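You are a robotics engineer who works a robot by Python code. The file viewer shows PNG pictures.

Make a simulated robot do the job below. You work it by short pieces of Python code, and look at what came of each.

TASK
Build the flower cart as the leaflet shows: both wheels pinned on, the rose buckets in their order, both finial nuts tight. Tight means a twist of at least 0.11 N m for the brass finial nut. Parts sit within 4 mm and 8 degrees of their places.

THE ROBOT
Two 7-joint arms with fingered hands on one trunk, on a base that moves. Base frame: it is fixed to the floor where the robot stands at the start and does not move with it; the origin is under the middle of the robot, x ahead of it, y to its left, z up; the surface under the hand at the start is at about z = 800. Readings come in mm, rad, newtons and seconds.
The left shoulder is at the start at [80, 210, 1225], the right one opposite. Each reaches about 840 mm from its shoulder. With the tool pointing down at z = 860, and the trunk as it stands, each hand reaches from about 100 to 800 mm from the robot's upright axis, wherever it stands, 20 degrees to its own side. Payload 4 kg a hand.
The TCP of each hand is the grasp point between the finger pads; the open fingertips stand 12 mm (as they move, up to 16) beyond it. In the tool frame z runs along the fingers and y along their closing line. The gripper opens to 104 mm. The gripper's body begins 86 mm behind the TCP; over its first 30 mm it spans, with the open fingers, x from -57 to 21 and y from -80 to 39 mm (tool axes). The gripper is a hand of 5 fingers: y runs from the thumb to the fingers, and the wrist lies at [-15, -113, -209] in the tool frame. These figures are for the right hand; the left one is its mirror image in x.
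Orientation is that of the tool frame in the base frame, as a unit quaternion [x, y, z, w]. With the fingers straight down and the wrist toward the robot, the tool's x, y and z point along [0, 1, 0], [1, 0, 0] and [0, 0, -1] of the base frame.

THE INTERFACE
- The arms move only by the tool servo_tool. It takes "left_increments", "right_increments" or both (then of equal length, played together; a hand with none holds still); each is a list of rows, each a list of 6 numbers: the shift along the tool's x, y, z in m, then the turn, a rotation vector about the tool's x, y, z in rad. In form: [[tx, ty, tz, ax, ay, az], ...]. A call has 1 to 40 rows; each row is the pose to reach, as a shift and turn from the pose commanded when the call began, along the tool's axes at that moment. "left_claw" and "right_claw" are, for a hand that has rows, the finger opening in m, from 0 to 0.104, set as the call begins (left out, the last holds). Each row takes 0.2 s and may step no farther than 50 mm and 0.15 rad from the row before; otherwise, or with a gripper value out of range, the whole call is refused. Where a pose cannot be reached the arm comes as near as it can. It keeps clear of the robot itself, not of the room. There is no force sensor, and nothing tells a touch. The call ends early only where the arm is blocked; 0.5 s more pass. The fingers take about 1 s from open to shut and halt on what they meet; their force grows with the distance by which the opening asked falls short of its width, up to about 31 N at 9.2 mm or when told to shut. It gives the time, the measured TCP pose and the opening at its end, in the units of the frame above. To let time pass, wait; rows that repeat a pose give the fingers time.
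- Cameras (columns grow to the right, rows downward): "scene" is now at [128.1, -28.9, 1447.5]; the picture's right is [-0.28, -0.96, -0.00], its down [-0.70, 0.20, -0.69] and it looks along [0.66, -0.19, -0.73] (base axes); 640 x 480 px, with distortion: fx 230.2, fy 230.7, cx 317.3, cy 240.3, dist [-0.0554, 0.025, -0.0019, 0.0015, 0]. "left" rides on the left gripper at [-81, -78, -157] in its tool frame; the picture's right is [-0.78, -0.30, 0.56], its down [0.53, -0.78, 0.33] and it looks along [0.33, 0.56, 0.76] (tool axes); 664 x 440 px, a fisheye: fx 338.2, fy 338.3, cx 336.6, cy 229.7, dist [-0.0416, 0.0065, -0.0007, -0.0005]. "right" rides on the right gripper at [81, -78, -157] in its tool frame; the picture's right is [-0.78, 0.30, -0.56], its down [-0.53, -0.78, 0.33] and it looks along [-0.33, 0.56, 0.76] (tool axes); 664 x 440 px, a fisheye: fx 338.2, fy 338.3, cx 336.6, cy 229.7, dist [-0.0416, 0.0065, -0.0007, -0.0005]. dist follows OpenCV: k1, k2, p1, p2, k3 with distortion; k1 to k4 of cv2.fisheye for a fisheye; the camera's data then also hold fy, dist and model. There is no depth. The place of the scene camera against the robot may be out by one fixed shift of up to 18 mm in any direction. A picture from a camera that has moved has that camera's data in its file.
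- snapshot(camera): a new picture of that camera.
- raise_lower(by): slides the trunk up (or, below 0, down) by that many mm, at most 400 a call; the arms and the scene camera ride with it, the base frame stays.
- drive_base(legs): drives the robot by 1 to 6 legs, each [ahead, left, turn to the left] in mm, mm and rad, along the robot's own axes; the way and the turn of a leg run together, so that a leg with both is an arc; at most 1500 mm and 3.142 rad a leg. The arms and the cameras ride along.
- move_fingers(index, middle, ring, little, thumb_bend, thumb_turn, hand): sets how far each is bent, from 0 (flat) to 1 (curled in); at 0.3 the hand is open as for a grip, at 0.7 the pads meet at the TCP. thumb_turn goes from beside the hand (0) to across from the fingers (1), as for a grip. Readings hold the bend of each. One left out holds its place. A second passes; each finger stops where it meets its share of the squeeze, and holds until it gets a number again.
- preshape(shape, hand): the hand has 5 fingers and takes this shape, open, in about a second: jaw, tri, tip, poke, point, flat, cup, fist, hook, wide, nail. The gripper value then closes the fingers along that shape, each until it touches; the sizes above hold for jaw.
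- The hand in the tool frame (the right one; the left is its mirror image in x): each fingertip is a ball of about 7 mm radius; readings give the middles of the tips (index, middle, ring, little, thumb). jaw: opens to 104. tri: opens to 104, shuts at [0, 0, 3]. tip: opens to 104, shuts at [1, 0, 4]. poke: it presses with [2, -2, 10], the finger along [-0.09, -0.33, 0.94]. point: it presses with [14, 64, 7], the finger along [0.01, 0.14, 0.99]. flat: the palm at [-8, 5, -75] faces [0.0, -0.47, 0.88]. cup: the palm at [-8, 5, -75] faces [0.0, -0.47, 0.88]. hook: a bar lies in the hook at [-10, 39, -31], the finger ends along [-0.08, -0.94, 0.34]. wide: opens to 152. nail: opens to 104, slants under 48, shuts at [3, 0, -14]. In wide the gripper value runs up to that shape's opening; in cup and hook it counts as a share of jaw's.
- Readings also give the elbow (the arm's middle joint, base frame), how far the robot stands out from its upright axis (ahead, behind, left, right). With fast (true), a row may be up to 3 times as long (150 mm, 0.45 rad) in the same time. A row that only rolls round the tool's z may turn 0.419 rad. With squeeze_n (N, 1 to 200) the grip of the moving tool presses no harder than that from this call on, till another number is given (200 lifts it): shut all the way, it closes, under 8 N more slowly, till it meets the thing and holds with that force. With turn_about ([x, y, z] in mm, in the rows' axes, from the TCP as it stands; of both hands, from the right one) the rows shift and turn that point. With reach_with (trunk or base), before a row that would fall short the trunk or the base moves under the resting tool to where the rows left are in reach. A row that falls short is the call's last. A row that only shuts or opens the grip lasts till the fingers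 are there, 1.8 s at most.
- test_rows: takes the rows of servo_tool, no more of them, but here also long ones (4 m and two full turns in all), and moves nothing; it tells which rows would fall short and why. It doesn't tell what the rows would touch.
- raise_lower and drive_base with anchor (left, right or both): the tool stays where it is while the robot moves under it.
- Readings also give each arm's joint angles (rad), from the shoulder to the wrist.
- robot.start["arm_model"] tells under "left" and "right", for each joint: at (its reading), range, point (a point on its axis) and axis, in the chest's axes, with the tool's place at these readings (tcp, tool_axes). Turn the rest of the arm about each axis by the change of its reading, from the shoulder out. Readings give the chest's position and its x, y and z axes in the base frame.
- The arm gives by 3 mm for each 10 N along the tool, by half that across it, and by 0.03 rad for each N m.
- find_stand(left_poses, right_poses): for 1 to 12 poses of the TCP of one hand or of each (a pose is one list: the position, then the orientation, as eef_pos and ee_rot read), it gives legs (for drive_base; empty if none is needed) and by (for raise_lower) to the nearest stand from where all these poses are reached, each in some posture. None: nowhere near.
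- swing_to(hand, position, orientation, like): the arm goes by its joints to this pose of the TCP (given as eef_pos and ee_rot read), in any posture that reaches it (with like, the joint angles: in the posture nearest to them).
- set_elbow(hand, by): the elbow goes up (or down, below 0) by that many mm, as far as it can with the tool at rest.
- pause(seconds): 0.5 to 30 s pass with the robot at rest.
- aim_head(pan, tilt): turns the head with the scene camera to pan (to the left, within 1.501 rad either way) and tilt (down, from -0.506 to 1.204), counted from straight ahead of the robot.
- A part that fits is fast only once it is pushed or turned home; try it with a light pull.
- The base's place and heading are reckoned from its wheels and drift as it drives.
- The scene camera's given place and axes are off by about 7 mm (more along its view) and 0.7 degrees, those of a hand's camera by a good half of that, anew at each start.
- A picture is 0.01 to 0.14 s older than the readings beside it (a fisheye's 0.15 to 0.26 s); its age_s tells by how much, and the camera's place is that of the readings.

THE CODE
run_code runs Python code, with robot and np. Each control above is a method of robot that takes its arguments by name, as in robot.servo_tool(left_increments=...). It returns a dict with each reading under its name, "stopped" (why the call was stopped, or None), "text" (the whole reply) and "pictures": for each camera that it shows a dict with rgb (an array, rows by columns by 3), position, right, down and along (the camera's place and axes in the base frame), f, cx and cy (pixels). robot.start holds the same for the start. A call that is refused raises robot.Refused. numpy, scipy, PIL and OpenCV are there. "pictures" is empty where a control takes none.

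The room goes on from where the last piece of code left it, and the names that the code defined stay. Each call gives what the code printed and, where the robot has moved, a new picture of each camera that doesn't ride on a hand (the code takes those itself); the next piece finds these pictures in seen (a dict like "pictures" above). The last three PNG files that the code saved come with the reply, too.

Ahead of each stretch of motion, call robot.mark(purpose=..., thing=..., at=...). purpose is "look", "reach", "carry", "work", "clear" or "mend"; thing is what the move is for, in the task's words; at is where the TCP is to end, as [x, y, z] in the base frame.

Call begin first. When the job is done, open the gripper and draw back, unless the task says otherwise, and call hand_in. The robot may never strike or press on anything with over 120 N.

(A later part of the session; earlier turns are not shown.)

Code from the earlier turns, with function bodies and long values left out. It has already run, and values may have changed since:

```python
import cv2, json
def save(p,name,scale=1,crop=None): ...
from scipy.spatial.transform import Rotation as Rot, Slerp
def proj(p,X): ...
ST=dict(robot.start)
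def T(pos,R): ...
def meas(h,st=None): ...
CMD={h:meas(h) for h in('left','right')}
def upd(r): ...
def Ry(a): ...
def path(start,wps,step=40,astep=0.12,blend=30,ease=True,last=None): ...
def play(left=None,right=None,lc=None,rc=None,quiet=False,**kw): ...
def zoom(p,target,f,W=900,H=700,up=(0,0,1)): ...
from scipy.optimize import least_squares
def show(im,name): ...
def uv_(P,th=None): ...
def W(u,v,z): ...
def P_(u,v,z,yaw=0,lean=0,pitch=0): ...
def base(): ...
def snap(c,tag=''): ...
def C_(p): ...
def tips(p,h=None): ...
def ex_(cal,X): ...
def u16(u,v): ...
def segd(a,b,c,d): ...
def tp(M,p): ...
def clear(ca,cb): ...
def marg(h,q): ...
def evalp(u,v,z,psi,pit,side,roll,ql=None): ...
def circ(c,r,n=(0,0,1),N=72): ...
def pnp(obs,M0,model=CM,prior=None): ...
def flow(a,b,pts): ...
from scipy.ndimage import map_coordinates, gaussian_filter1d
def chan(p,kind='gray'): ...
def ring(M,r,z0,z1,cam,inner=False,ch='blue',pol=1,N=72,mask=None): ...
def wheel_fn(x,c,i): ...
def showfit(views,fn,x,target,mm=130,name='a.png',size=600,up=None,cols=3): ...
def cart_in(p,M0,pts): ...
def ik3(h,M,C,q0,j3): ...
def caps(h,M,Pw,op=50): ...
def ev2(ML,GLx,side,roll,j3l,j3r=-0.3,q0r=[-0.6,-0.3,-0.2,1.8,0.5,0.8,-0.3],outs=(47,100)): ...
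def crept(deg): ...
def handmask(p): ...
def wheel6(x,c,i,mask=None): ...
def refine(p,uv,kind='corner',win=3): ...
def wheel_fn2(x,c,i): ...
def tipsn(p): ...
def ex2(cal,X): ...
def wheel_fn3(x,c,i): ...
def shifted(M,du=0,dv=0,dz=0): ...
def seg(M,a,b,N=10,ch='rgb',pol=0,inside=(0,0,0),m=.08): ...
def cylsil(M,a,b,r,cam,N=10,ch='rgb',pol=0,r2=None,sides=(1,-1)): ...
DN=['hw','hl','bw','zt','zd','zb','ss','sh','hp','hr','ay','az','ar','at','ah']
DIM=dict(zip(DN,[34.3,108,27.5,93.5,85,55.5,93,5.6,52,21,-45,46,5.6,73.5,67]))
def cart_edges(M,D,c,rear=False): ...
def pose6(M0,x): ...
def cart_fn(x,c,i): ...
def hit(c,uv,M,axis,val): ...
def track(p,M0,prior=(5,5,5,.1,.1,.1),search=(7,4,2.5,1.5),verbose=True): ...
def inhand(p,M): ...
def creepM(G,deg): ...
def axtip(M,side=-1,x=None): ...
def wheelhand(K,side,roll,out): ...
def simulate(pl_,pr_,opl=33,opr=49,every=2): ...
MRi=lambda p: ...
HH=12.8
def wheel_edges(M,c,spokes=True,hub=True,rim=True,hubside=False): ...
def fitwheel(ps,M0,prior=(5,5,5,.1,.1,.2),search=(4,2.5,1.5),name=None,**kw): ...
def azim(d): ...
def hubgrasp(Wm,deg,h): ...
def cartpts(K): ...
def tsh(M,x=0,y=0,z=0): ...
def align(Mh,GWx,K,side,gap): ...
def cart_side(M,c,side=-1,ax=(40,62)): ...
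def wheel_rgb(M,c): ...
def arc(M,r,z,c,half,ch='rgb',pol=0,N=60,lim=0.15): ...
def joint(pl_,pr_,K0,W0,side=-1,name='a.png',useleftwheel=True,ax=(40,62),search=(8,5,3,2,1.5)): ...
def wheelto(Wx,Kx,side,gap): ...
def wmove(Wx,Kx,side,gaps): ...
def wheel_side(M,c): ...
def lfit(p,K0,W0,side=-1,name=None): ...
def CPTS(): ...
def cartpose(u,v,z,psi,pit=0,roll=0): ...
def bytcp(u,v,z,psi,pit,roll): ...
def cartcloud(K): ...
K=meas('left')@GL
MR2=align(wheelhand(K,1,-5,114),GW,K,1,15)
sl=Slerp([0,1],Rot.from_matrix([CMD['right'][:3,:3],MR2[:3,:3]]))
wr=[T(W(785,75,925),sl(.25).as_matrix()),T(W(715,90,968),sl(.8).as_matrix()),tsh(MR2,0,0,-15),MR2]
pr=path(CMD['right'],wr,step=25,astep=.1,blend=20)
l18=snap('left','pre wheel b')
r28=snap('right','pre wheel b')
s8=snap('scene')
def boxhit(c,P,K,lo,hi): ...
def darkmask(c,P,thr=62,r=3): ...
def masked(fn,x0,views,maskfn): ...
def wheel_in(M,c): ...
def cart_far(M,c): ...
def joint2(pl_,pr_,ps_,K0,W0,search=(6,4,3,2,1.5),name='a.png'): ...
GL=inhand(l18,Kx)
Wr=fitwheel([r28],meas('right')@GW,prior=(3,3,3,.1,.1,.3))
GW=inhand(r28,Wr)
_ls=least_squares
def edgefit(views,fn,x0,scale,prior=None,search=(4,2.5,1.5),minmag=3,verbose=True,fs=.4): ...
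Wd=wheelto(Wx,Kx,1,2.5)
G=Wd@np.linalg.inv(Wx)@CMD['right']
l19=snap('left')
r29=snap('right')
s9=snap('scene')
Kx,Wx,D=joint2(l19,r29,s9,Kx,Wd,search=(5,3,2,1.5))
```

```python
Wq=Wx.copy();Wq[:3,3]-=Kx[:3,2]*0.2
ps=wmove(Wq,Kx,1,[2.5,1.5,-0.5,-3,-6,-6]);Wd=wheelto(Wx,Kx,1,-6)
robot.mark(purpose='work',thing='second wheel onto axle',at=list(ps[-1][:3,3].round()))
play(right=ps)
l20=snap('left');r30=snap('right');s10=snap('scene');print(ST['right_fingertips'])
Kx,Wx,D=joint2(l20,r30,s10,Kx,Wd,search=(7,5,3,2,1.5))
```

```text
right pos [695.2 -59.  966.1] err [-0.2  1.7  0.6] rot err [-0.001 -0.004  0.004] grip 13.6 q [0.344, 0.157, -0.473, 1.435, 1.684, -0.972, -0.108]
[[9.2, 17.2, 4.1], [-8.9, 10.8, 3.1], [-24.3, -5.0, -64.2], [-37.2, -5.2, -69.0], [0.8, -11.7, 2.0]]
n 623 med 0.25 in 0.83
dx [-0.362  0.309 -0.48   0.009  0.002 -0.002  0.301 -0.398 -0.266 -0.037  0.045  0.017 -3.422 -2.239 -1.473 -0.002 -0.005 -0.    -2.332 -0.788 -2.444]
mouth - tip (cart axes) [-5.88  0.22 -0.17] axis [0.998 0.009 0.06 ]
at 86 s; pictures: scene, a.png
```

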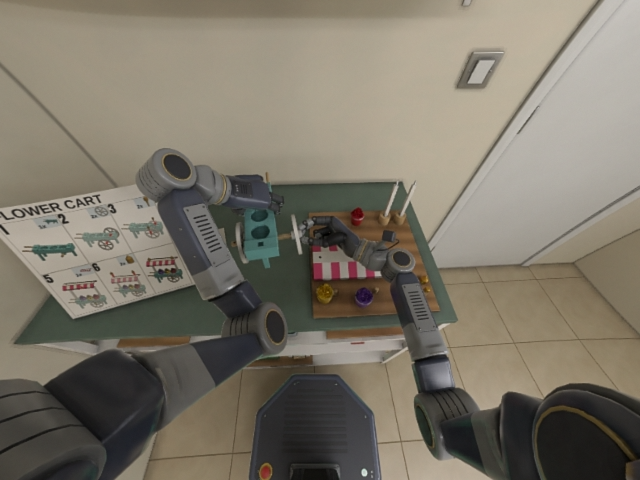

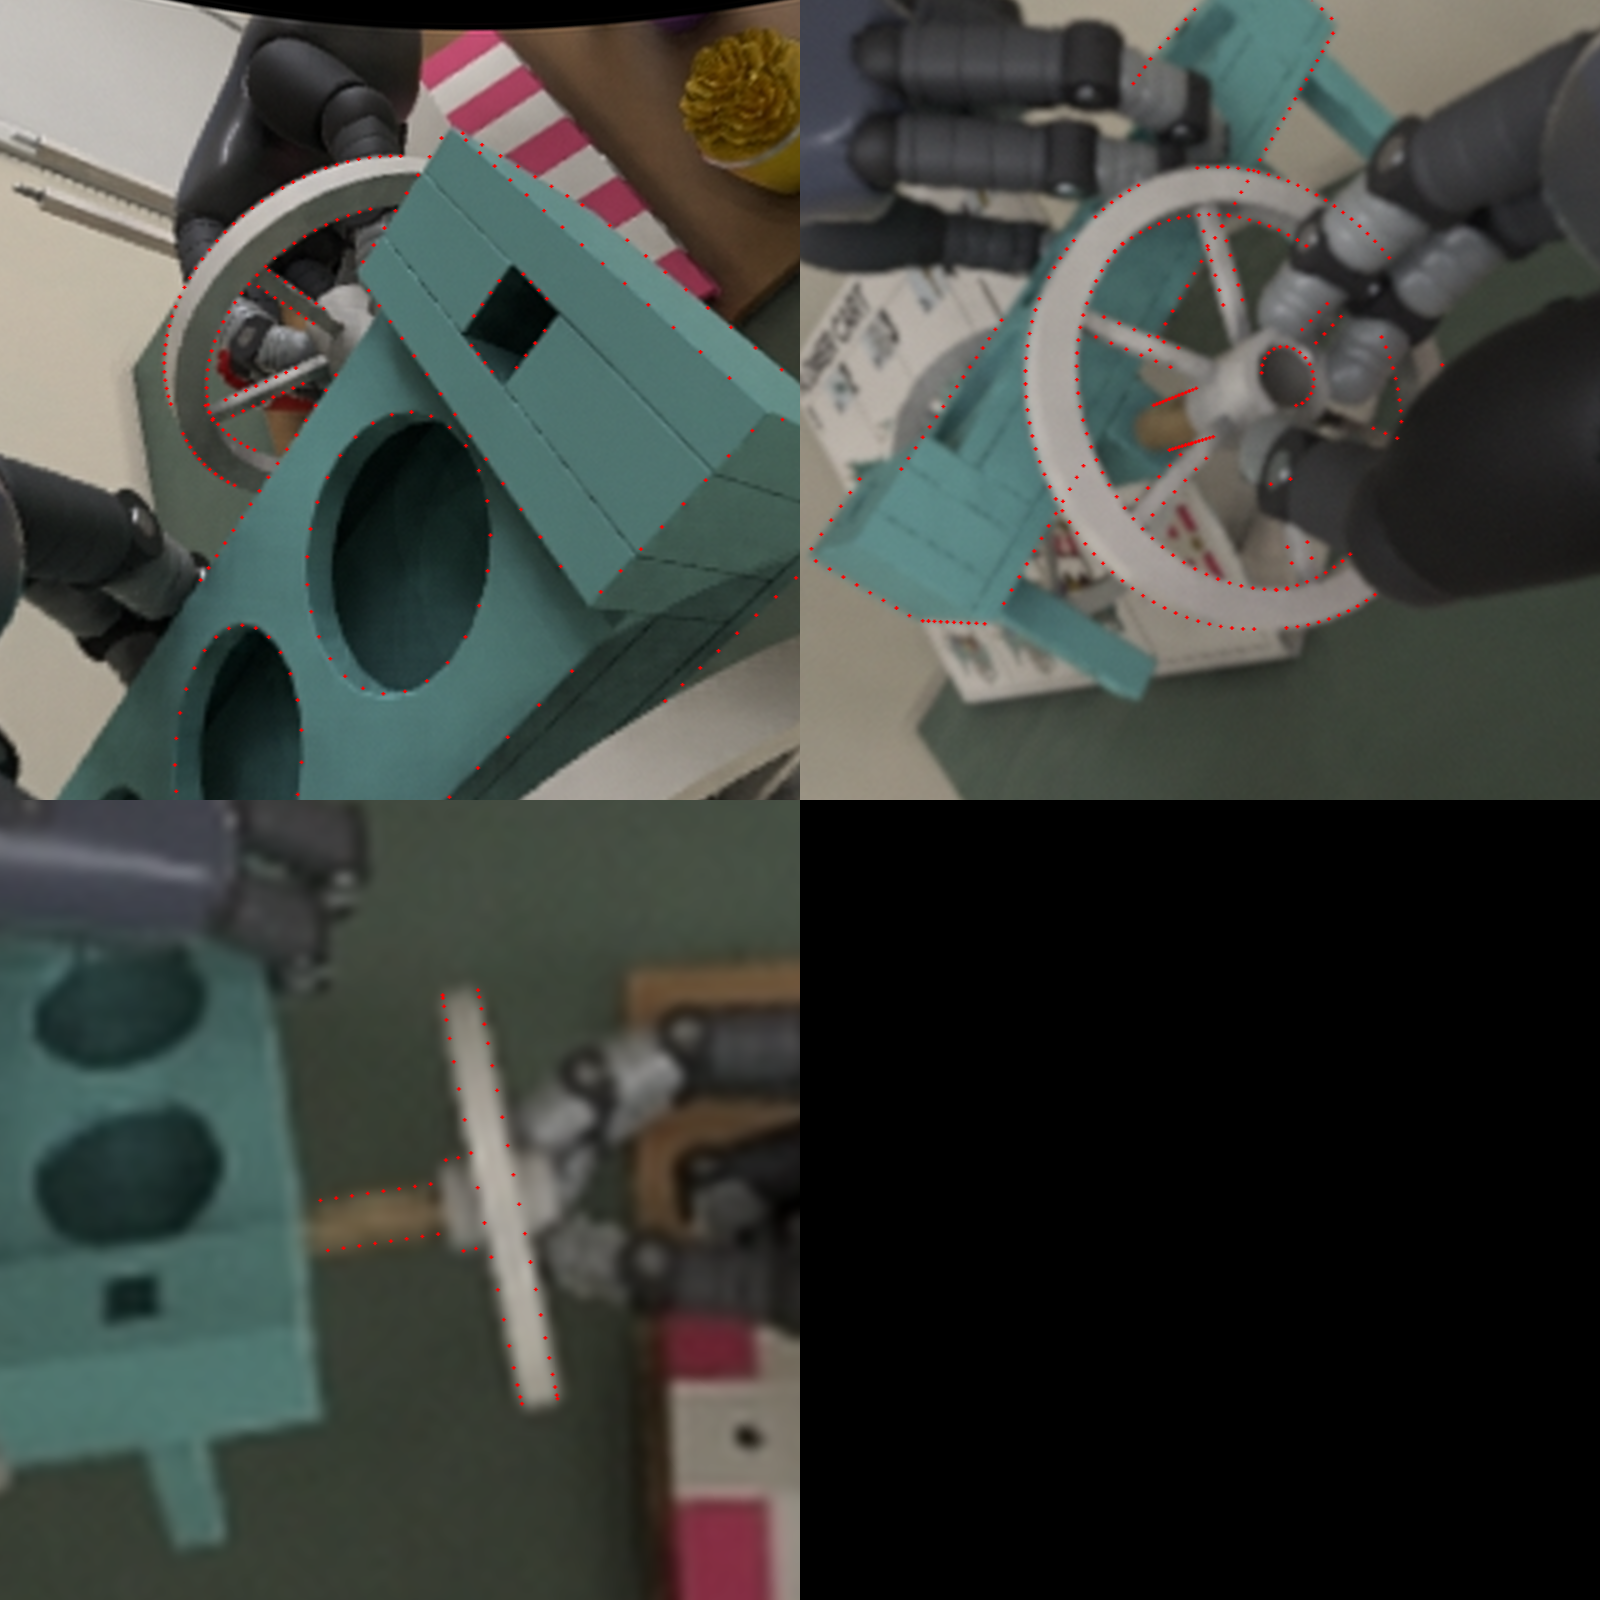

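```python
def tr(M,d): N=M.copy();N[:3,3]+=d;return N
lat=-Kx[:3,2]*1.6-Kx[:3,1]*.4
ps=[tr(CMD['right'],lat-Kx[:3,0]*d) for d in(1,5,10,16,22,27,30,31.5,31.5)]
robot.mark(purpose='work',thing='second wheel onto axle',at=list(ps[-1][:3,3].round()))
Wd=wheelto(Wx,Kx,1,-37.4)
play(right=ps)
l21=snap('left');r31=snap('right');s11=snap('scene');print(ST['right_fingertips'])
def joint3(pl_,pr_,K0,W0,search=(7,5,3,2,1.5),name='a.png'):
    vs=[C_(pl_),C_(pr_)];Kp=K0@T([0,DIM['ay'],DIM['az']],np.eye(3));Pi=T([0,-DIM['ay'],-DIM['az']],np.eye(3));Cn=T(W0[:3,3],np.eye(3));Cni=np.linalg.inv(Cn);rel=np.linalg.inv(K0)@W0
    def get(x): Kx=pose6(Kp,x[:6])@Pi;return Kx,pose6(Kx@rel,x[6:12]),pose6(Cn,x[12:18])@Cni
    def fn(x,c,i):
        Kx,Wx,D=get(x)
        if i==0: return wheel_in(Wx,c)+cart_edges(Kx,DIM,c)[:-2]+cylsil(Kx,[-64,DIM['ay'],DIM['az']],[-73,DIM['ay'],DIM['az']],DIM['ar'],c,8)
        return wheel_rgb(D@Wx,c)+cart_far(D@Kx,c)[:-2]
    def mf(c,i,j,P):
        if i==0 and j<15: return boxhit(c,P,K0,[-37,-109,55],[37,-77,96])|boxhit(c,P,K0,[-37,-109,55],[37,109,88])
        if i==1: return darkmask(c,P,45)
        return np.zeros(len(P),bool)
    f2=masked(fn,np.zeros(18),vs,mf)
    x,_=edgefit(vs,f2,np.zeros(18),[1,1,1,.01,.01,.01]*3,prior=[3,3,3,.05,.05,.05]+[.2,.2,4,.02,.02,.3]+[2,2,2,.007,.007,.007],search=search)
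    Kx,Wx,D=get(x);print('dx',x.round(3));Ki=np.linalg.inv(Kx);print('mouth',tp(Ki,tp(Wx,[0,0,-HH])).round(1),(Ki[:3,:3]@Wx[:3,2]).round(3))
    showfit(vs,f2,x,axtip(Kx,1,40),mm=190,size=850,name=name,cols=2)
    return Kx,Wx,D
Kx,Wx,D=joint3(l21,r31,Kx,Wd)
```

```text
right pos [700.7 -29.  964. ] err [0.4 0.6 0. ] rot err [-0.001 -0.002  0.002] grip 13.8 q [0.278, 0.15, -0.504, 1.438, 1.691, -0.874, -0.12]
[[8.8, 15.6, 4.1], [-9.0, 12.9, 3.3], [-24.7, -6.9, -60.1], [-35.3, -7.3, -66.6], [0.5, -13.6, 3.1]]
n 479 med 0.24 in 0.86
dx [ 0.354 -0.478 -1.05   0.006 -0.003  0.004  0.072  0.004 -0.419  0.007 -0.021 -0.024 -3.256 -0.353 -1.186 -0.002 -0.007  0.002]
mouth [ 37.7 -44.2  45.8] [ 1.    -0.011 -0.02 ]
at 88 s; pictures: scene, a.png
```

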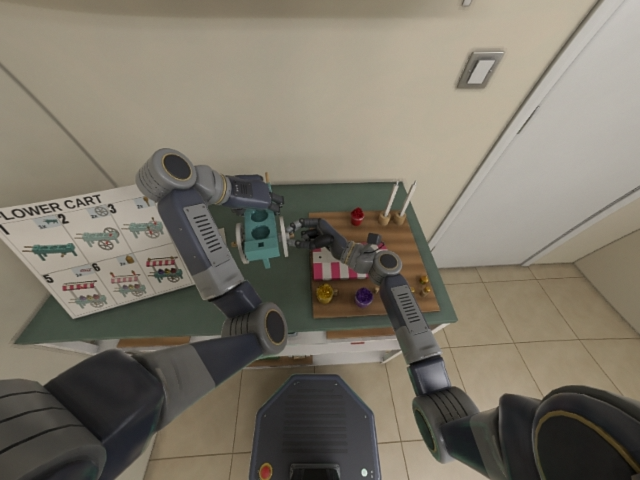

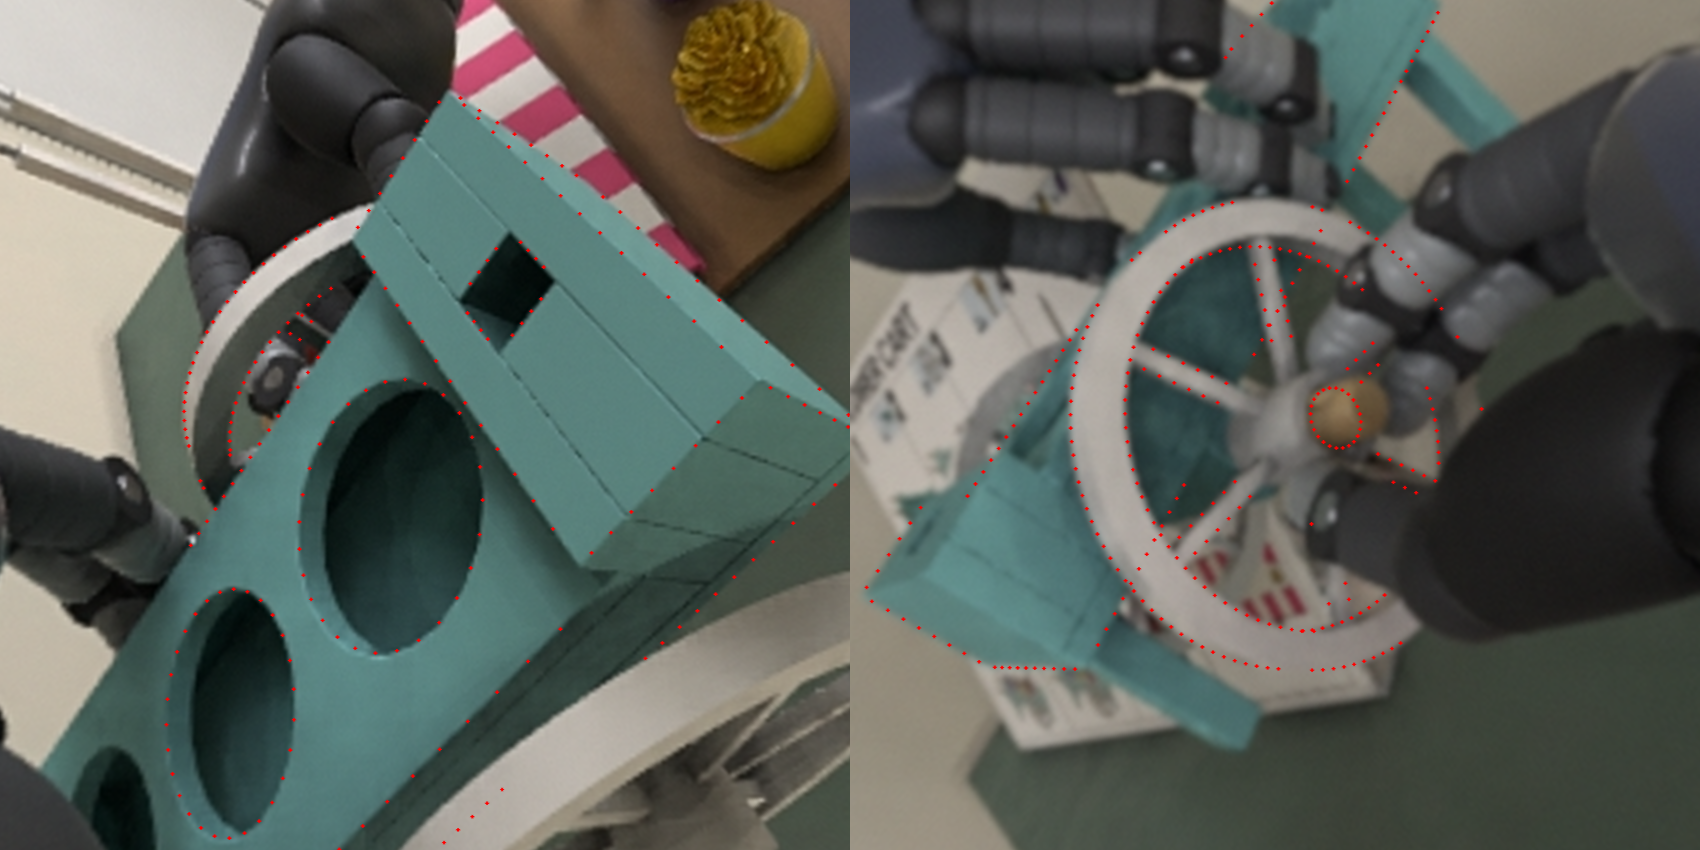

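```python
G=tr(CMD['right'],-Kx[:3,0]*2.9)
play(right=[G,G],quiet=True)
robot.mark(purpose='clear',thing='second wheel',at=list(tsh(G,0,0,-45)[:3,3].round()))
play(right=[G,G],rc=36,quiet=True)
pr=path(G,[tsh(G,0,0,-45)],step=20);play(right=pr+[pr[-1]])
l22=snap('left');r32=snap('right')
Kx,Wx,D=joint3(l22,r32,Kx,wheelto(Wx,Kx,1,-40),search=(8,5,3,2,1.5))
K1_,Wn=lfit(l22,Kx,T(axtip(Kx,-1,36+HH),Kx[:3,:3]@Ry(-np.pi/2)))
GL=inhand(l22,Kx);print(uv_(Kx[:3,0]),uv_(Kx[:3,1]),uv_(axtip(Kx,1,0)))
```

```text
right pos [692.5 -71.1 964.9] err [ 0.5 -0.2 -0.1] rot err [-0.    -0.003 -0.001] grip 36.0 q [0.356, 0.157, -0.445, 1.429, 1.681, -1.011, -0.11]
n 547 med 0.24 in 0.85
dx [-0.957  0.247  0.381 -0.002  0.007 -0.011 -0.193 -0.134 -0.009  0.01  -0.007 -0.101 -3.12  -2.449 -1.63  -0.002 -0.01   0.001]
mouth [ 35.5 -44.4  45.4] [ 1.     0.001 -0.012]
n 356 med 0.23 in 0.79
[-0.028 -0.046  0.025 -0.001  0.    -0.     0.075 -0.124 -0.117  0.013  0.004 -0.   ] mouth x [-35.9 -44.3  45.5]
[ 0.146 -0.989 -0.006] [ 0.989  0.146 -0.009] [666.213 262.36  970.301]
at 92 s; pictures: scene, a.png
```

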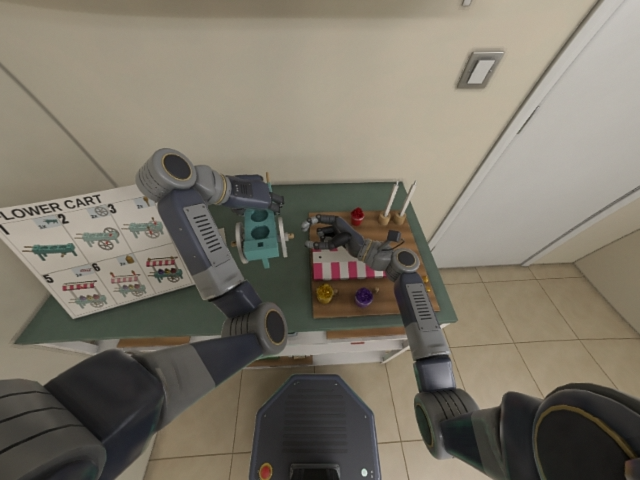

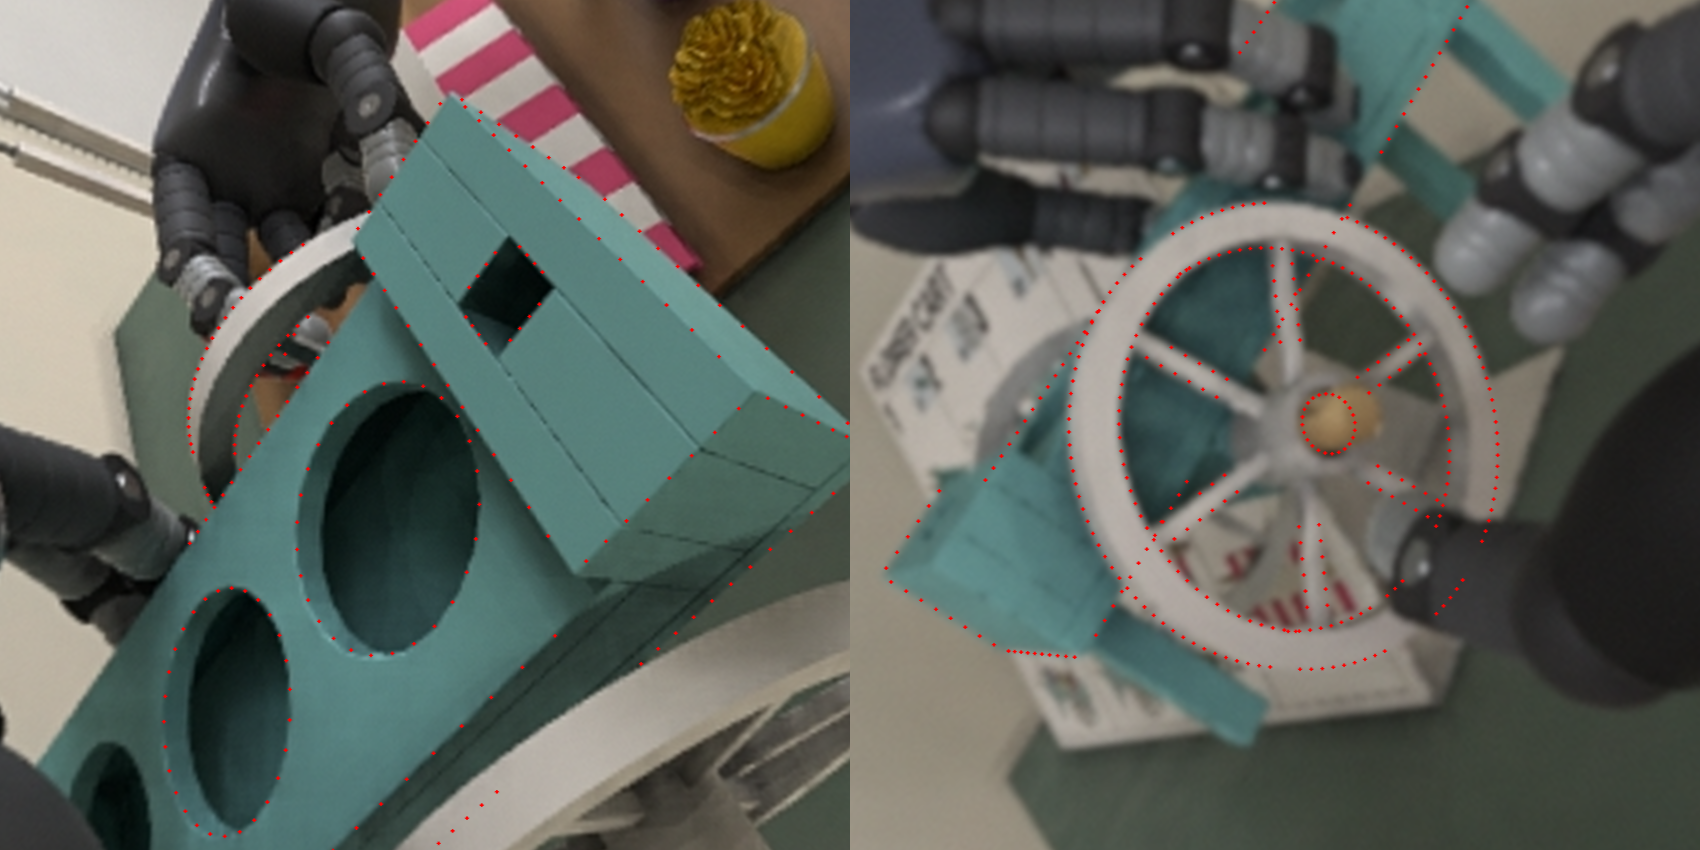

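```python
GLi=np.linalg.inv(GL);corr=np.linalg.inv(meas('left'))@CMD['left']
K3=cartpose(600,255,849.5,-90,0,0);MLd=K3@GLi@corr
plf=[CMD['left']]*2+path(CMD['left'],[shifted(MLd,5,0,55),shifted(MLd,0,0,5)],step=18,astep=.05,blend=25,last=5)
Pp=P_(572,-125,905,0)
pr=path(CMD['right'],[T(W(650,20,965),Slerp([0,1],Rot.from_matrix([CMD['right'][:3,:3],Pp[:3,:3]]))(.35).as_matrix()),Pp],step=35,astep=.13,blend=50)
print(len(plf),len(pr));simulate(plf,pr,opr=20,every=5)
robot.mark(purpose='carry',thing='cart',at=list(MLd[:3,3].round()))
play(left=plf+[plf[-1]],right=pr)
robot.mark(purpose='reach',thing='pin',at=list(Pp[:3,3].round()))
upd(robot.preshape(shape='tip',hand='right'));print(ST['right_fingertips'],ST['right_bend'],ST['right_grip_width'])
l23=snap('left');r33=snap('right','over pins');s12=snap('scene');save(l23,'l.png',2);save(r33,'r.png',2)
```

```text
12 14
0 e 0 0 clr 75 ('f2', 'f2') Lq [-0.5  0.7  0.8  1.8  0.2 -1.9 -1.7] Rq [ 0.4  0.1 -0.4  1.5  1.6 -1.1 -0. ] Rwr [588. -89. 962.] Rcam [ 609.  -24. 1055.]
5 e 0 0 clr 188 ('f1', 'f2') Lq [-0.6  0.5  0.8  1.9  0.4 -1.9 -1.7] Rq [ 0.7  0.2 -0.3  1.9  1.  -1.5  0.1] Rwr [ 537. -179. 1079.] Rcam [ 562.  -74. 1118.]
10 e 0 0 clr 274 ('up', 'up') Lq [-0.7  0.3  0.9  1.9  0.5 -1.7 -1.8] Rq [ 0.7  0.1 -0.4  2.1  0.5 -1.6 -0.2] Rwr [ 479. -157. 1119.] Rcam [ 511.  -51. 1091.]
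13 e 0 0 clr 258 ('up', 'up') Lq [-0.7  0.2  0.9  1.9  0.5 -1.6 -1.8] Rq [ 0.7 -0.  -0.4  2.2  0.2 -1.6 -0.3] Rwr [ 459. -140. 1114.] Rcam [ 494.  -44. 1062.]
left pos [711.3  33.2 883.5] err [ 1.3  4.5 -0.8] rot err [-0.002 -0.001 -0.001] grip 54.4 q [-0.714, 0.236, 0.923, 1.862, 0.546, -1.642, -1.785]
right pos [ 501.1 -300.2  905.3] err [-1.6 -0.1  0.3] rot err [ 0.    -0.    -0.001] grip 36.0 q [0.782, -0.042, -0.428, 2.225, 0.222, -1.58, -0.328]
[[1.2, 58.2, 2.3], [-10.0, -4.0, -45.1], [-25.7, -6.5, -54.9], [-36.7, -7.8, -61.8], [0.1, -59.1, 2.0]] [0.31, 0.92, 0.95, 0.96, 0.3, 0.98] 98.4
at 97 s; pictures: scene, l.png, r.png
```

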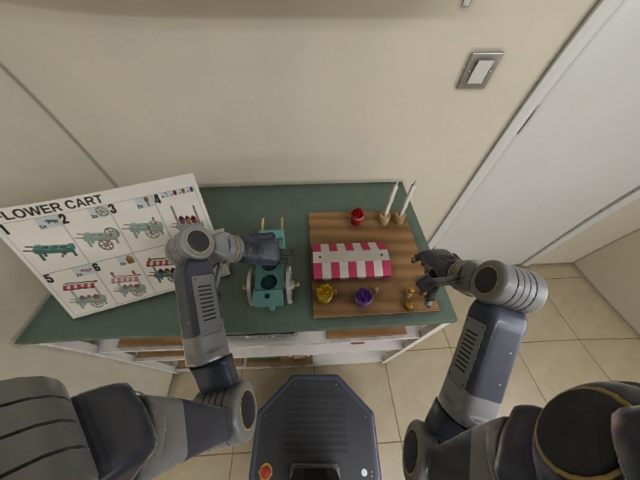

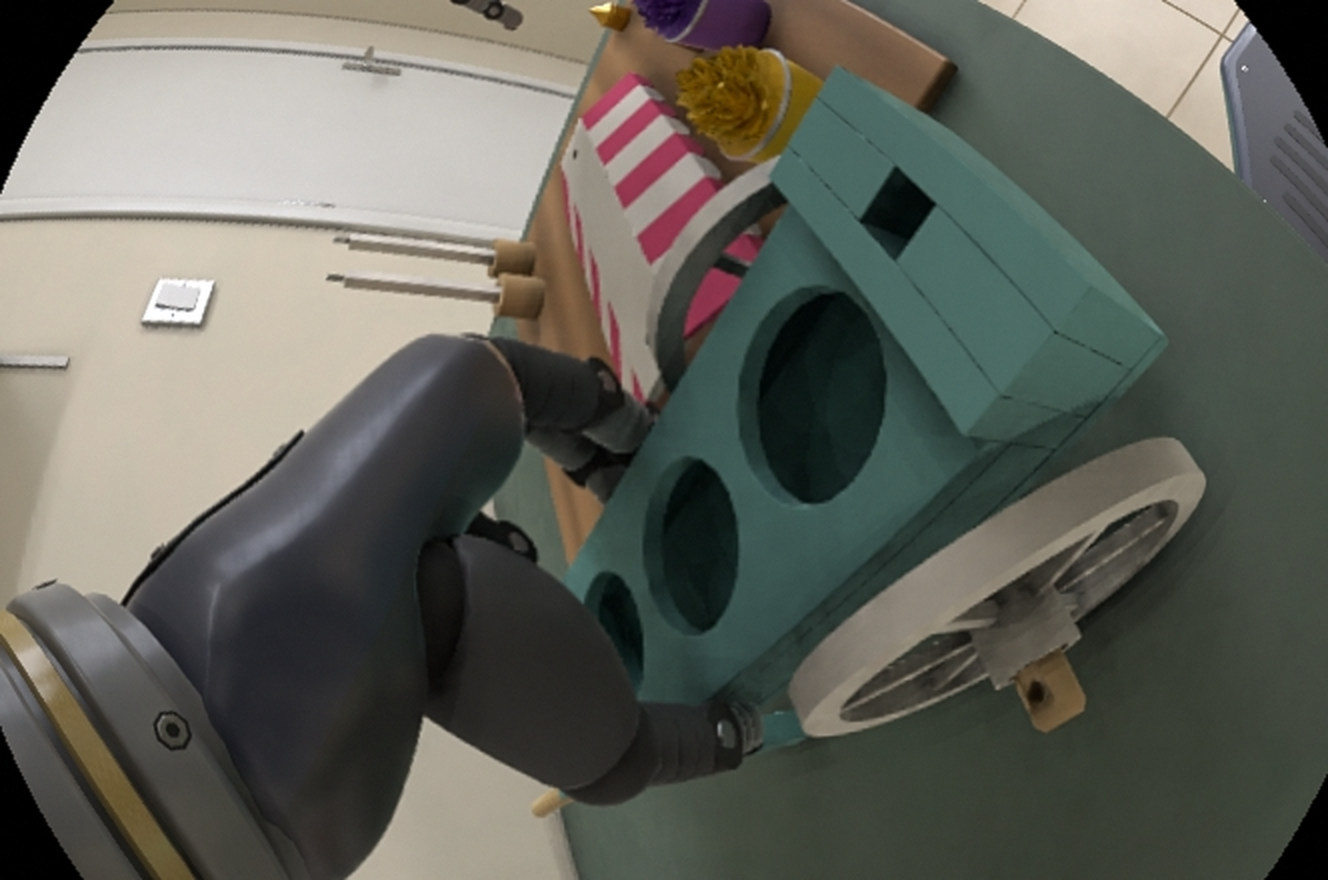

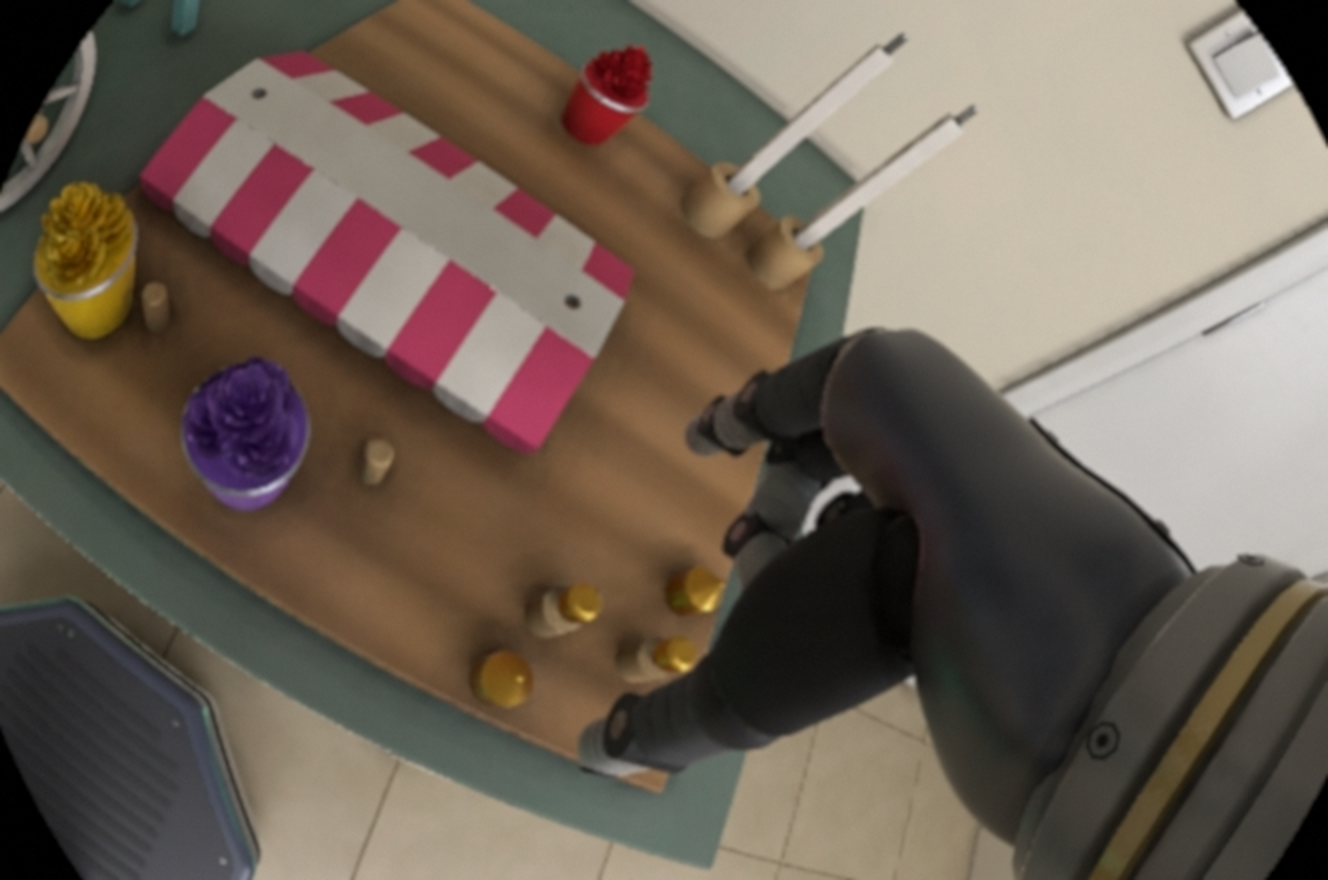

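```python
def nearwheel(K): return T(axtip(K,-1,36+HH),K[:3,:3]@Ry(-np.pi/2))
K0=meas('left')@GL;Kx,Wn=lfit(l23,K0,nearwheel(K0));GL=inhand(l23,Kx);print(uv_(Kx[:3,0]),uv_(Kx[:3,1]),uv_(axtip(Kx,1,0)))
dz=axtip(Kx,1,0)[2]-848.5;print(dz);assert 1<dz<10
G=shifted(CMD['left'],0,0,-dz)
play(left=[shifted(CMD['left'],0,0,-dz*f) for f in(.4,.7,.9,1,1)])
l24=snap('left');K0=meas('left')@GL;Kx,Wn=lfit(l24,K0,nearwheel(K0));print(uv_(Kx[:3,0]),uv_(Kx[:3,1]),uv_(axtip(Kx,1,0)))
robot.mark(purpose='clear',thing='cart',at=list(tsh(G,0,0,-70)[:3,3].round()))
play(left=[G]*2,lc=92,quiet=True)
pl_=path(G,[tsh(G,0,0,-70)],step=28);play(left=pl_+[pl_[-1]])
l25=snap('left','cart down');s13=snap('scene');r34=snap('right');save(l25,'l.png',2)
```

```text
n 272 med 0.29 in 0.81
[ 4.403 -0.846 -1.111  0.004 -0.004  0.021  0.302 -0.399  3.696 -0.072 -0.018  0.   ] mouth x [-39.7 -45.7  46. ]
[ 0.019 -1.     0.004] [1.    0.019 0.007] [598.586 252.786 854.321]
5.820522306457406
left pos [711.9  30.7 878. ] err [ 1.9  2.  -0.4] rot err [-0.001 -0.003  0.002] grip 54.5 q [-0.721, 0.223, 0.922, 1.852, 0.553, -1.62, -1.787]
n 340 med 0.24 in 0.79
[-3.026 -1.36   1.648 -0.019  0.006 -0.022  0.261 -0.176  0.681  0.003 -0.002 -0.   ] mouth x [-36.7 -44.5  45.8]
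[ 0.001 -1.    -0.   ] [ 1.     0.001 -0.009] [598.676 253.365 850.308]
left pos [680.2  41.8 939.4] err [ 2.5  2.  -0.1] rot err [ 0.     0.001 -0.   ] grip 95.6 q [-0.698, 0.264, 0.89, 2.068, 0.541, -1.831, -1.658]
at 106 s; pictures: scene, l.png
```

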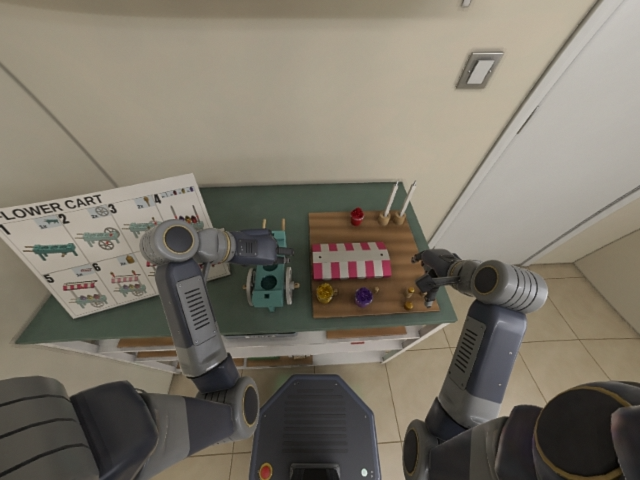

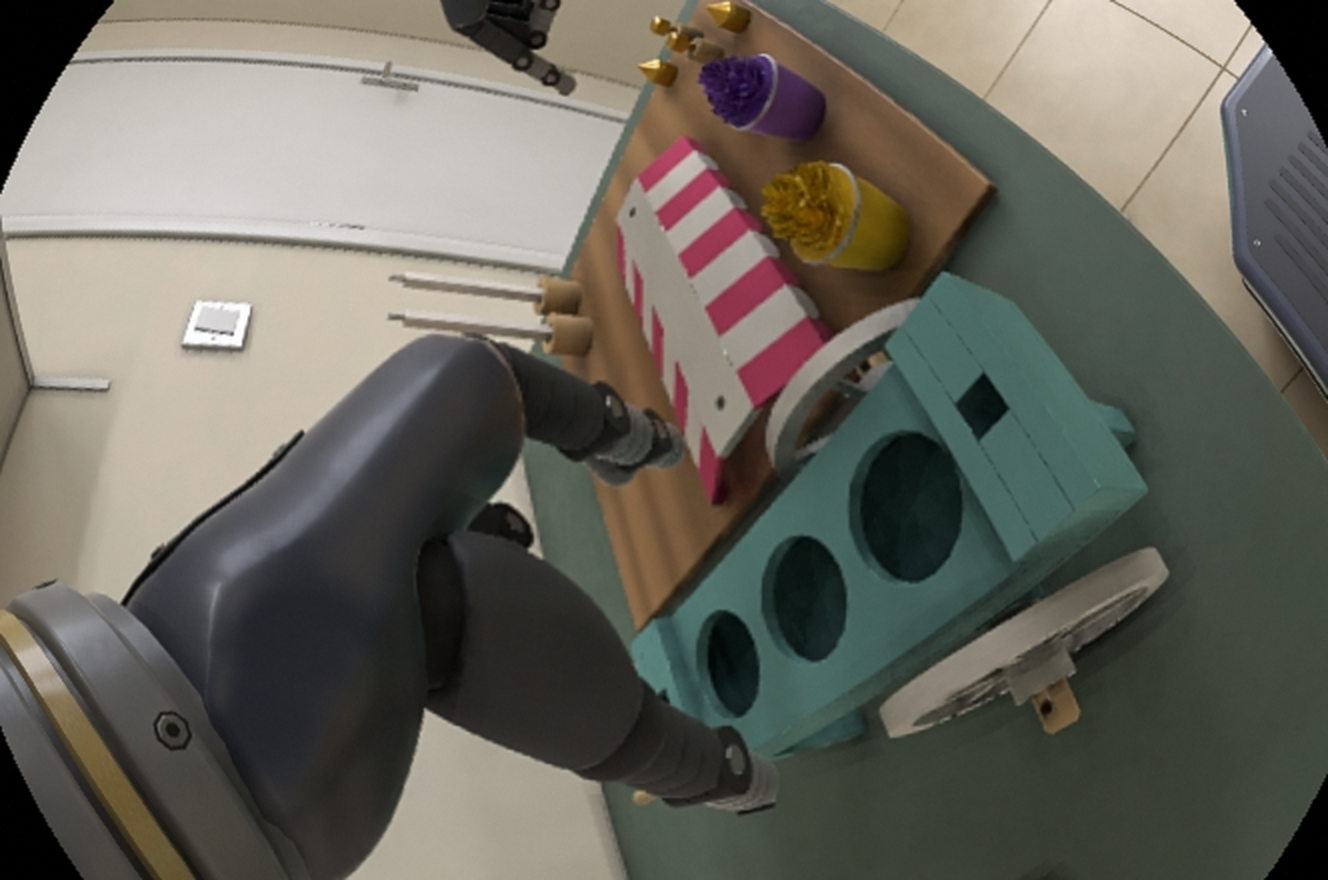

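```python
va=zoom(r34,W(575,-150,830),2600,1000,900);vb_=zoom(l25,W(575,-150,830),4200,800,900)
show(np.hstack([va['rgb'],vb_['rgb']]),'a.png')
vc=zoom(r34,W(690,-20,830),800,1500,1000);show(vc['rgb'],'b.png')
vd=zoom(l25,W(680,30,830),1000,1500,900);show(vd['rgb'],'c.png')
```

```text
at 106 s; pictures: a.png, b.png, c.png
```

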